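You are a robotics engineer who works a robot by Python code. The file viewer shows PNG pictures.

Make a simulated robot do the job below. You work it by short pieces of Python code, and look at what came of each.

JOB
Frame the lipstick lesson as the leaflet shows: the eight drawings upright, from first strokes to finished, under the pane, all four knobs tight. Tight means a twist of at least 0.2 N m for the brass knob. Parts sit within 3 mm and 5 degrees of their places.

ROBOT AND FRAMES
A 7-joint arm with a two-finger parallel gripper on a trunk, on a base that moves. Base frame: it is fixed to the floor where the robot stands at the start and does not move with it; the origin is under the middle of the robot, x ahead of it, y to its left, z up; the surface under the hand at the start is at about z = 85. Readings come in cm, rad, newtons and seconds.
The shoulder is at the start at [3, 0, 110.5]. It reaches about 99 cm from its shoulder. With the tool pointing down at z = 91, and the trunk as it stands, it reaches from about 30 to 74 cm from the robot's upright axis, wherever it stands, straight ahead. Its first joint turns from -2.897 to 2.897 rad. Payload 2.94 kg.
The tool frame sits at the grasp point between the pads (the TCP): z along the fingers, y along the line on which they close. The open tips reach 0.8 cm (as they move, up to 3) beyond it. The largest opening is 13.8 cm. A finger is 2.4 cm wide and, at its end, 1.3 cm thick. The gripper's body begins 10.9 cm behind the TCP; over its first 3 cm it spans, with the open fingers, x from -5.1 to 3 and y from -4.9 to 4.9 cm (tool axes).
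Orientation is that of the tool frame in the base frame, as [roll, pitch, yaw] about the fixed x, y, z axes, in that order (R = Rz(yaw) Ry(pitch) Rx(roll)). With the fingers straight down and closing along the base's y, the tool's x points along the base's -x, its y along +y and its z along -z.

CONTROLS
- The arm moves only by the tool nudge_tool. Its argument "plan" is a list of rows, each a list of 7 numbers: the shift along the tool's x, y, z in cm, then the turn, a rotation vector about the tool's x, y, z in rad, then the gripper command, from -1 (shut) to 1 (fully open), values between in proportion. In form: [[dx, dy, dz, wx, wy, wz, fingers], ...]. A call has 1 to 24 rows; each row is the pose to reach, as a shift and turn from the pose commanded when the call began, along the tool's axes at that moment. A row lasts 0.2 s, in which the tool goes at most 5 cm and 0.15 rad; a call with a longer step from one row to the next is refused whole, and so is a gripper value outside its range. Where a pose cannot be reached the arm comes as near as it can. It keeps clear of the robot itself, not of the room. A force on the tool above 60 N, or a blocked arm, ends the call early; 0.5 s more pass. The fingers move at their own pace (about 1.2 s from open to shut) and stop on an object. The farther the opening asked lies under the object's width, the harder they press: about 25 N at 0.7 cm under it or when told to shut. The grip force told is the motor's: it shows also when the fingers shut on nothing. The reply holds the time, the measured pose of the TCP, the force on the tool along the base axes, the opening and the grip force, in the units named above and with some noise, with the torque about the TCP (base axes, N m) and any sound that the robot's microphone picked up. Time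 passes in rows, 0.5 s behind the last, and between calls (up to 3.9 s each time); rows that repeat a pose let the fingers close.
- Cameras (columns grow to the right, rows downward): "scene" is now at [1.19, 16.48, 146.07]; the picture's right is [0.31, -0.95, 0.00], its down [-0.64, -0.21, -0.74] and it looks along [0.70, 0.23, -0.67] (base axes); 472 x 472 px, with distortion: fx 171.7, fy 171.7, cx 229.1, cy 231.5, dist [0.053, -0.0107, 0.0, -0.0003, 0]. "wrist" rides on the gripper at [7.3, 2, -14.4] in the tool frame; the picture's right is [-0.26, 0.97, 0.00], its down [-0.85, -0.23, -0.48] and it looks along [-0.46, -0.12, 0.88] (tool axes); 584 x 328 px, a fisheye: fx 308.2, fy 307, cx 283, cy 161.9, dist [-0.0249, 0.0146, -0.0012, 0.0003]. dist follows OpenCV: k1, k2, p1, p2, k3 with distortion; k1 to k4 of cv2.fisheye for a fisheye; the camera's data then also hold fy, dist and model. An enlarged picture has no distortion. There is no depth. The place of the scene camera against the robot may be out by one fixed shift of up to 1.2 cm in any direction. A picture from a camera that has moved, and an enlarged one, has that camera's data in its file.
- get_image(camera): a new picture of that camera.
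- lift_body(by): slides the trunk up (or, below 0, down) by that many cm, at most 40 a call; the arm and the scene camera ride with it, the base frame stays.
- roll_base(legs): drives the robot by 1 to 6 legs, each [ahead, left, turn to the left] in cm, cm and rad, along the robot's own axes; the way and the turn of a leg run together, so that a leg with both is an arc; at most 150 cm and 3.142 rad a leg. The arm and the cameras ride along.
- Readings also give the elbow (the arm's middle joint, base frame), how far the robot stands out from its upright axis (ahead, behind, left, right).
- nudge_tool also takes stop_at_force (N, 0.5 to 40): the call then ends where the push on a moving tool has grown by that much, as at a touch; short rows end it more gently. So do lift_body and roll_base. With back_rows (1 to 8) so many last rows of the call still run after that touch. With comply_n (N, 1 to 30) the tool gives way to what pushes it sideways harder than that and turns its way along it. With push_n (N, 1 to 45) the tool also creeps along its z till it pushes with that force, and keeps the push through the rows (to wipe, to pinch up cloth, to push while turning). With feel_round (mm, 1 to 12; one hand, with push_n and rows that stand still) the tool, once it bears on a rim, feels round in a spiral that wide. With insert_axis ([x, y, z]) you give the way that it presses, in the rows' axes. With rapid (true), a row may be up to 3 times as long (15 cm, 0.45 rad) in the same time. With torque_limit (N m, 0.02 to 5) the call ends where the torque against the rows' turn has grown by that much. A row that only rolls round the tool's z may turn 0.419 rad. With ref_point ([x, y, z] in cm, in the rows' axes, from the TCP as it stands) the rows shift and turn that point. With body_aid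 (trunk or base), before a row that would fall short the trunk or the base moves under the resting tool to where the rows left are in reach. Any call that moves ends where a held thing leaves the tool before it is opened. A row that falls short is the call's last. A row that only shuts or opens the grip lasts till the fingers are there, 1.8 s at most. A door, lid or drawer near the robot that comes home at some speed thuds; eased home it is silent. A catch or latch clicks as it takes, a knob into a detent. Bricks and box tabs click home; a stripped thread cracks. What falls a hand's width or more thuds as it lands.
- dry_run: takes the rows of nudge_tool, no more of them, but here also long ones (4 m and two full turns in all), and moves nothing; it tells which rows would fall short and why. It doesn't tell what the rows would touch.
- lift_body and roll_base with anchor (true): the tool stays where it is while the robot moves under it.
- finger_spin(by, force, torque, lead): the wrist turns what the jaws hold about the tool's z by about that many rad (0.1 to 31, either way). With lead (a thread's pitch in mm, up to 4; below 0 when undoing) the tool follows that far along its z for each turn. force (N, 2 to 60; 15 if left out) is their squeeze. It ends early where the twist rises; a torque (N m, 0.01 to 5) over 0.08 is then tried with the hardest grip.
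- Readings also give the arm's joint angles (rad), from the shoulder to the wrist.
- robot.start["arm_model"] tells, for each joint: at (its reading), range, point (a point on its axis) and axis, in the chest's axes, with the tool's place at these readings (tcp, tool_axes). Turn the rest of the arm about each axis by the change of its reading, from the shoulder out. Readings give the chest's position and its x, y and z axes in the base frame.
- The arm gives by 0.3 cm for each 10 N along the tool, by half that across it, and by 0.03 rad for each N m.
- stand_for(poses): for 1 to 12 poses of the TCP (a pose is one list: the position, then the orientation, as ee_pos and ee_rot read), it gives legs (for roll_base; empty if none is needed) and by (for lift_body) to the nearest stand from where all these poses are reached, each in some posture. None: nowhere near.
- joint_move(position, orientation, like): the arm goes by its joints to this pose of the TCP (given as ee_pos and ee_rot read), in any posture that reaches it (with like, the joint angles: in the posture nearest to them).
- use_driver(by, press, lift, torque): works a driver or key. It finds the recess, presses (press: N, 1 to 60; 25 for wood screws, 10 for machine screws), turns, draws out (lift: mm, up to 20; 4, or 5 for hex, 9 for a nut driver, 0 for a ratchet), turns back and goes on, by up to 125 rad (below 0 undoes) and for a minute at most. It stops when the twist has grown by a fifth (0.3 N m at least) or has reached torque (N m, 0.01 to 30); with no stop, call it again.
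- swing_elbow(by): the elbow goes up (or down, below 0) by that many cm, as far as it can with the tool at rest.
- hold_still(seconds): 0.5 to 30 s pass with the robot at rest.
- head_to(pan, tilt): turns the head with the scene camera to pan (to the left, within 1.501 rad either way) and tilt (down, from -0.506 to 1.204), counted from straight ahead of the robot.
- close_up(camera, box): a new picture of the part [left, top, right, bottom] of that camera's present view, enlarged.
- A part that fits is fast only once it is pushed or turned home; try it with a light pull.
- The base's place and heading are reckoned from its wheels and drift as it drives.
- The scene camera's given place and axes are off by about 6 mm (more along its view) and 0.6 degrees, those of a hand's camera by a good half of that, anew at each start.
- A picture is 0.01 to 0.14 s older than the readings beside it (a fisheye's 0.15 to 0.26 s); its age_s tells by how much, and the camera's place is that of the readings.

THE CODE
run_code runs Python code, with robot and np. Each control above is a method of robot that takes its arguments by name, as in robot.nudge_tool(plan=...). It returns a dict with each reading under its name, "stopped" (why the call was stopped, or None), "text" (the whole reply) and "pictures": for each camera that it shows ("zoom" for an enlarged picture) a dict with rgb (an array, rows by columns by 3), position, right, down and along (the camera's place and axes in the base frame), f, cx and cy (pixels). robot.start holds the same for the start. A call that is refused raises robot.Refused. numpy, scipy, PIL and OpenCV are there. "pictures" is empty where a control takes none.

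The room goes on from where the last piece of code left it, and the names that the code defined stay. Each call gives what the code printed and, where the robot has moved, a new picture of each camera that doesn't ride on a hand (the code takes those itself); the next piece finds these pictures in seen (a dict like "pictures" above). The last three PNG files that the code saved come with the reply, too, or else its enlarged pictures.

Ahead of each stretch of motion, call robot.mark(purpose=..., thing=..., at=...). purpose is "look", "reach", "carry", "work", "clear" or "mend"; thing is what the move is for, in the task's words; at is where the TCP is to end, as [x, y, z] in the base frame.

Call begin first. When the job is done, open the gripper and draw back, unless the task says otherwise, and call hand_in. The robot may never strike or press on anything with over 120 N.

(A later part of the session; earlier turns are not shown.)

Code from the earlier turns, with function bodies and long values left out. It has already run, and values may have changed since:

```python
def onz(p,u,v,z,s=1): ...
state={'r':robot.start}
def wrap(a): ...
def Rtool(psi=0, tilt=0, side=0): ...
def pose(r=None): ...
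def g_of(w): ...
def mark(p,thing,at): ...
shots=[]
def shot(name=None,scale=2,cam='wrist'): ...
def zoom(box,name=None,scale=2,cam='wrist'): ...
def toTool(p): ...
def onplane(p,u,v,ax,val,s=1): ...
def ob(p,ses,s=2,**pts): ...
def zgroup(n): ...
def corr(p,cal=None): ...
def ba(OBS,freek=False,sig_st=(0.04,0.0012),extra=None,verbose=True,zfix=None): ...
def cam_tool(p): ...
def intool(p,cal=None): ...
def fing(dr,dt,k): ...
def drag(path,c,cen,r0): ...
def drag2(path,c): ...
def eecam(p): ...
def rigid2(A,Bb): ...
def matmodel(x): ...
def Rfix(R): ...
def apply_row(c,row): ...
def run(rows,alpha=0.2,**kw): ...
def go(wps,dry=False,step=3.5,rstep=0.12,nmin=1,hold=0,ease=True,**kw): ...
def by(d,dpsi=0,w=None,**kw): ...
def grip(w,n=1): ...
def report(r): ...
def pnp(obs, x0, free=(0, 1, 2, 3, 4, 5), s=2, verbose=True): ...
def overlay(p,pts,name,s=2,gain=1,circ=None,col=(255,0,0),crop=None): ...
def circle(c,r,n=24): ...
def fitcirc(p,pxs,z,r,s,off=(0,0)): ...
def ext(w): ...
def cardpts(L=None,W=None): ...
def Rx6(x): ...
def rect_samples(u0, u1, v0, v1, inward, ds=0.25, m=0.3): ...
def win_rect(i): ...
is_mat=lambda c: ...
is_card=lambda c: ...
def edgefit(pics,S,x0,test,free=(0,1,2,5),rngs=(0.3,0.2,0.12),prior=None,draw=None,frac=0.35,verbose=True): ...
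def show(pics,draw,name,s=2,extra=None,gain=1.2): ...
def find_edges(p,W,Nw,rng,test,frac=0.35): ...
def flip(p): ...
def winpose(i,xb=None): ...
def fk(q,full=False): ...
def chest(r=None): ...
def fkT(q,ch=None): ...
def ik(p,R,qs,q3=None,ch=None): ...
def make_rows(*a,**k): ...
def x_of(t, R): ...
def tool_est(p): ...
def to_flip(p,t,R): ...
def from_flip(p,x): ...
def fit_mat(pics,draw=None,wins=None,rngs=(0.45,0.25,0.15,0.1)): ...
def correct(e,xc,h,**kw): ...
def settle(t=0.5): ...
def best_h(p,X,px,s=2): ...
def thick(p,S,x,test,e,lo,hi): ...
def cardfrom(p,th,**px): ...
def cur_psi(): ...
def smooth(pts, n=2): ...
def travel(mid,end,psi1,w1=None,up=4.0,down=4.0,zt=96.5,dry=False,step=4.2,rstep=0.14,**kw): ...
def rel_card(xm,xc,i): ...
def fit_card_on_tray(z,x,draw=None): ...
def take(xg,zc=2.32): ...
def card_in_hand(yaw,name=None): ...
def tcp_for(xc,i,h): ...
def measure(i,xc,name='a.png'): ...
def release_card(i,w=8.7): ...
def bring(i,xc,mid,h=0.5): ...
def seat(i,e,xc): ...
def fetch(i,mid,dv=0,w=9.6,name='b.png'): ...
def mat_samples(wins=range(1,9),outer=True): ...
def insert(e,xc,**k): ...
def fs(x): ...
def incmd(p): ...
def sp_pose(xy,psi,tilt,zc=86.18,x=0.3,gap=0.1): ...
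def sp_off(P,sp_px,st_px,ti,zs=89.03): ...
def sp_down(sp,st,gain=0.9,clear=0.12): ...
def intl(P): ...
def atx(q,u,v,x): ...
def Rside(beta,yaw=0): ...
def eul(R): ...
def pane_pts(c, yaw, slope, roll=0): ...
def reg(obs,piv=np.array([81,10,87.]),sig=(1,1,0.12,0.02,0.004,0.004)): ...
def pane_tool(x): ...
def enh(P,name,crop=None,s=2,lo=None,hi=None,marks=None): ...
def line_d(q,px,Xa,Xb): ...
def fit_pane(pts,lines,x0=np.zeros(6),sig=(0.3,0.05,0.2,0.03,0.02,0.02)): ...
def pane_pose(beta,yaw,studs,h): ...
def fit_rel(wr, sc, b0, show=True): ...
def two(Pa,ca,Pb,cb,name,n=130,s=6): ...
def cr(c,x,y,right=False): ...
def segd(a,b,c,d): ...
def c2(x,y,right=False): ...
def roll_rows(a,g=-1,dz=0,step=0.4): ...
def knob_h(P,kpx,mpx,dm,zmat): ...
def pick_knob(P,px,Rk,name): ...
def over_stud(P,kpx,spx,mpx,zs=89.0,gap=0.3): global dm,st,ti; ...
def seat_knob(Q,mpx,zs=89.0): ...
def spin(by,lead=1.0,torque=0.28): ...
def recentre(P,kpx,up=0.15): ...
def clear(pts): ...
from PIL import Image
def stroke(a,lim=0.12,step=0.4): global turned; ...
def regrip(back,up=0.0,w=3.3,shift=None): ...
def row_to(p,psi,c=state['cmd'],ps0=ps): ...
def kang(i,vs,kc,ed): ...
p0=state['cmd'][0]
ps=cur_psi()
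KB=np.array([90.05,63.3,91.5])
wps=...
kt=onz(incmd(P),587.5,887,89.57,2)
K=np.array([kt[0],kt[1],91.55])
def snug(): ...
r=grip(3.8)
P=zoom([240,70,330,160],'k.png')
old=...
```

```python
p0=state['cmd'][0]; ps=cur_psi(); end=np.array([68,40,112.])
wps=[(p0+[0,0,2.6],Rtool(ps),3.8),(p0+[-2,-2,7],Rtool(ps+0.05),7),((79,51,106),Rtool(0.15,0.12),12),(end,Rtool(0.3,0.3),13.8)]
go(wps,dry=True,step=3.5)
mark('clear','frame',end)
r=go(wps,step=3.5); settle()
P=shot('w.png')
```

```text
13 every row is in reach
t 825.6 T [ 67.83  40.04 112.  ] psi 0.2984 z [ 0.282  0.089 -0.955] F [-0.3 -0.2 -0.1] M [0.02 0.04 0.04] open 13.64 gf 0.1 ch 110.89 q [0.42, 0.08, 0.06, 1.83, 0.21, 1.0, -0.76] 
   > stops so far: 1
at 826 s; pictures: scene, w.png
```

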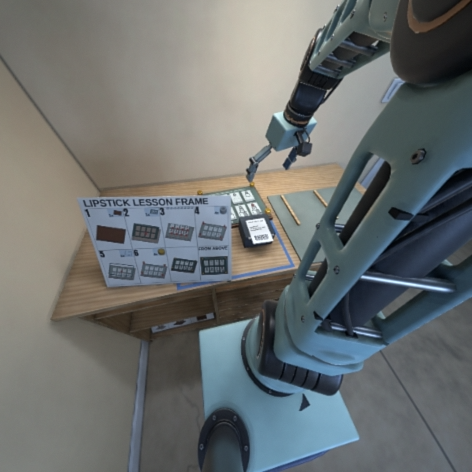

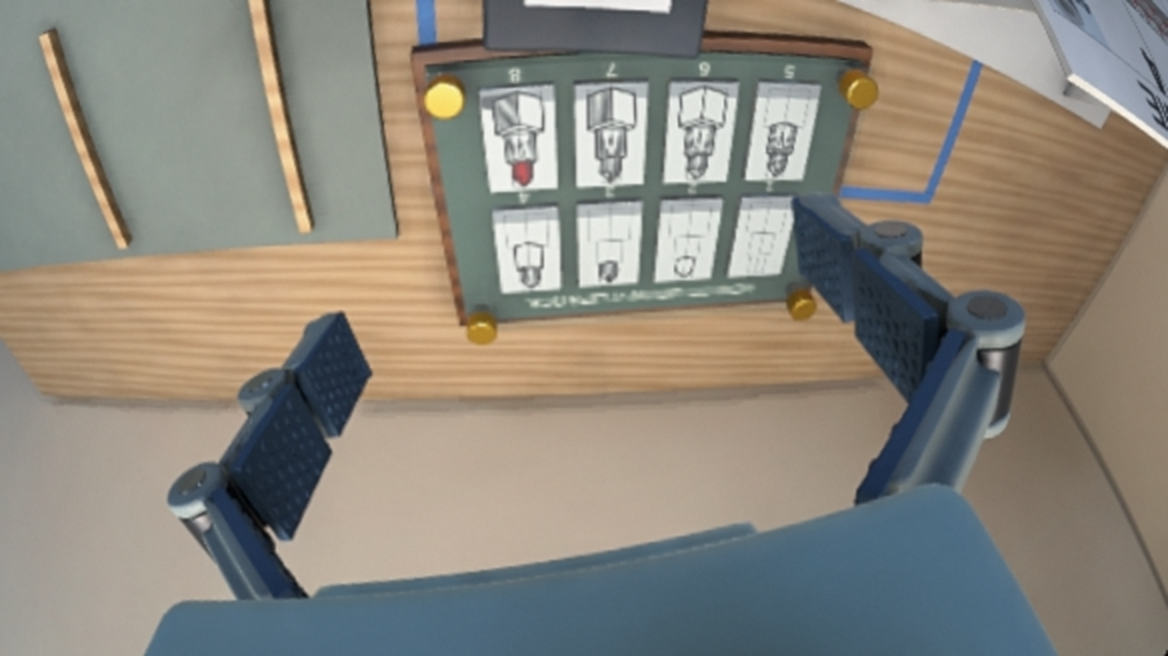

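```python
Z=zoom([200,0,445,185],None)
im=Image.fromarray(Z['rgb']).rotate(180); im=im.resize((im.width*2,im.height*2),Image.LANCZOS); im.save('final.png')
S=zoom([196,248,234,282],'leaf.png',cam='scene')
S2=zoom([190,170,300,280],'z.png',cam='scene')
```

```text
at 826 s; pictures: final.png, leaf.png, z.png
```

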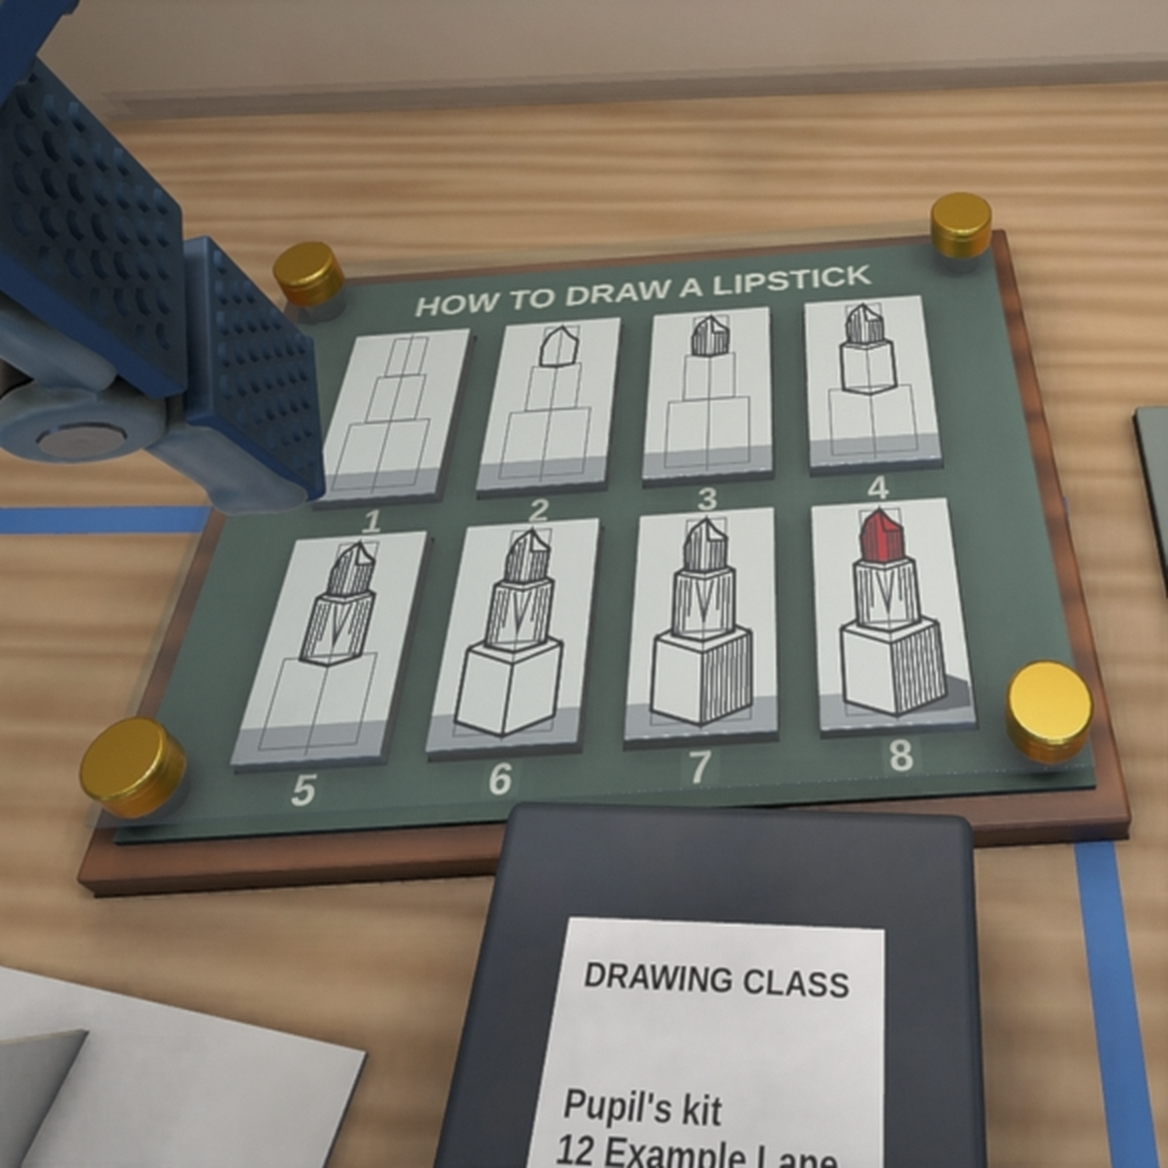

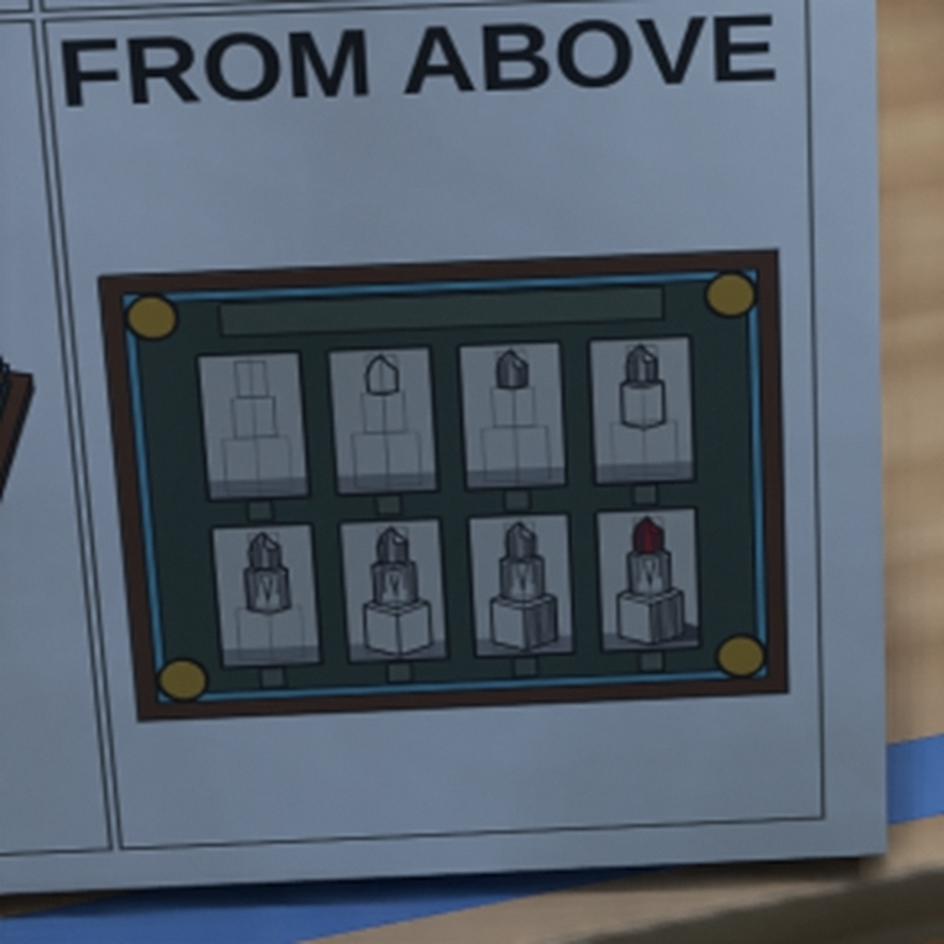

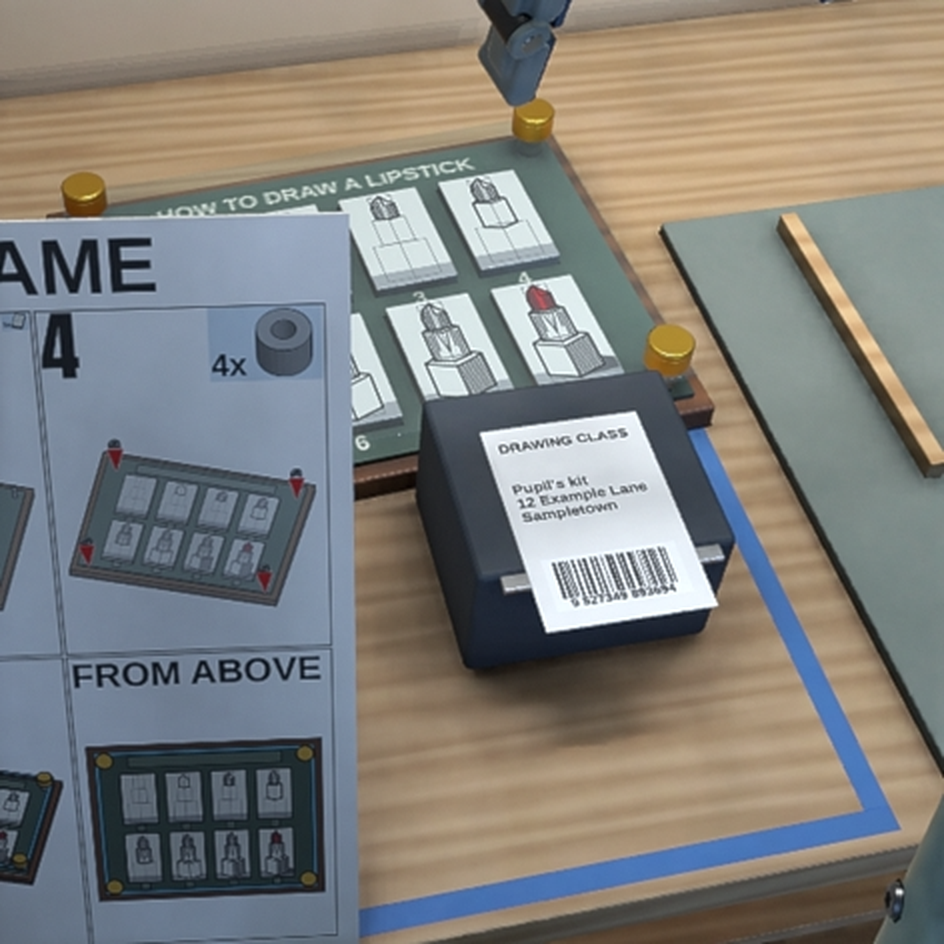

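Request:
hand_in()

```text
Handed in.
```

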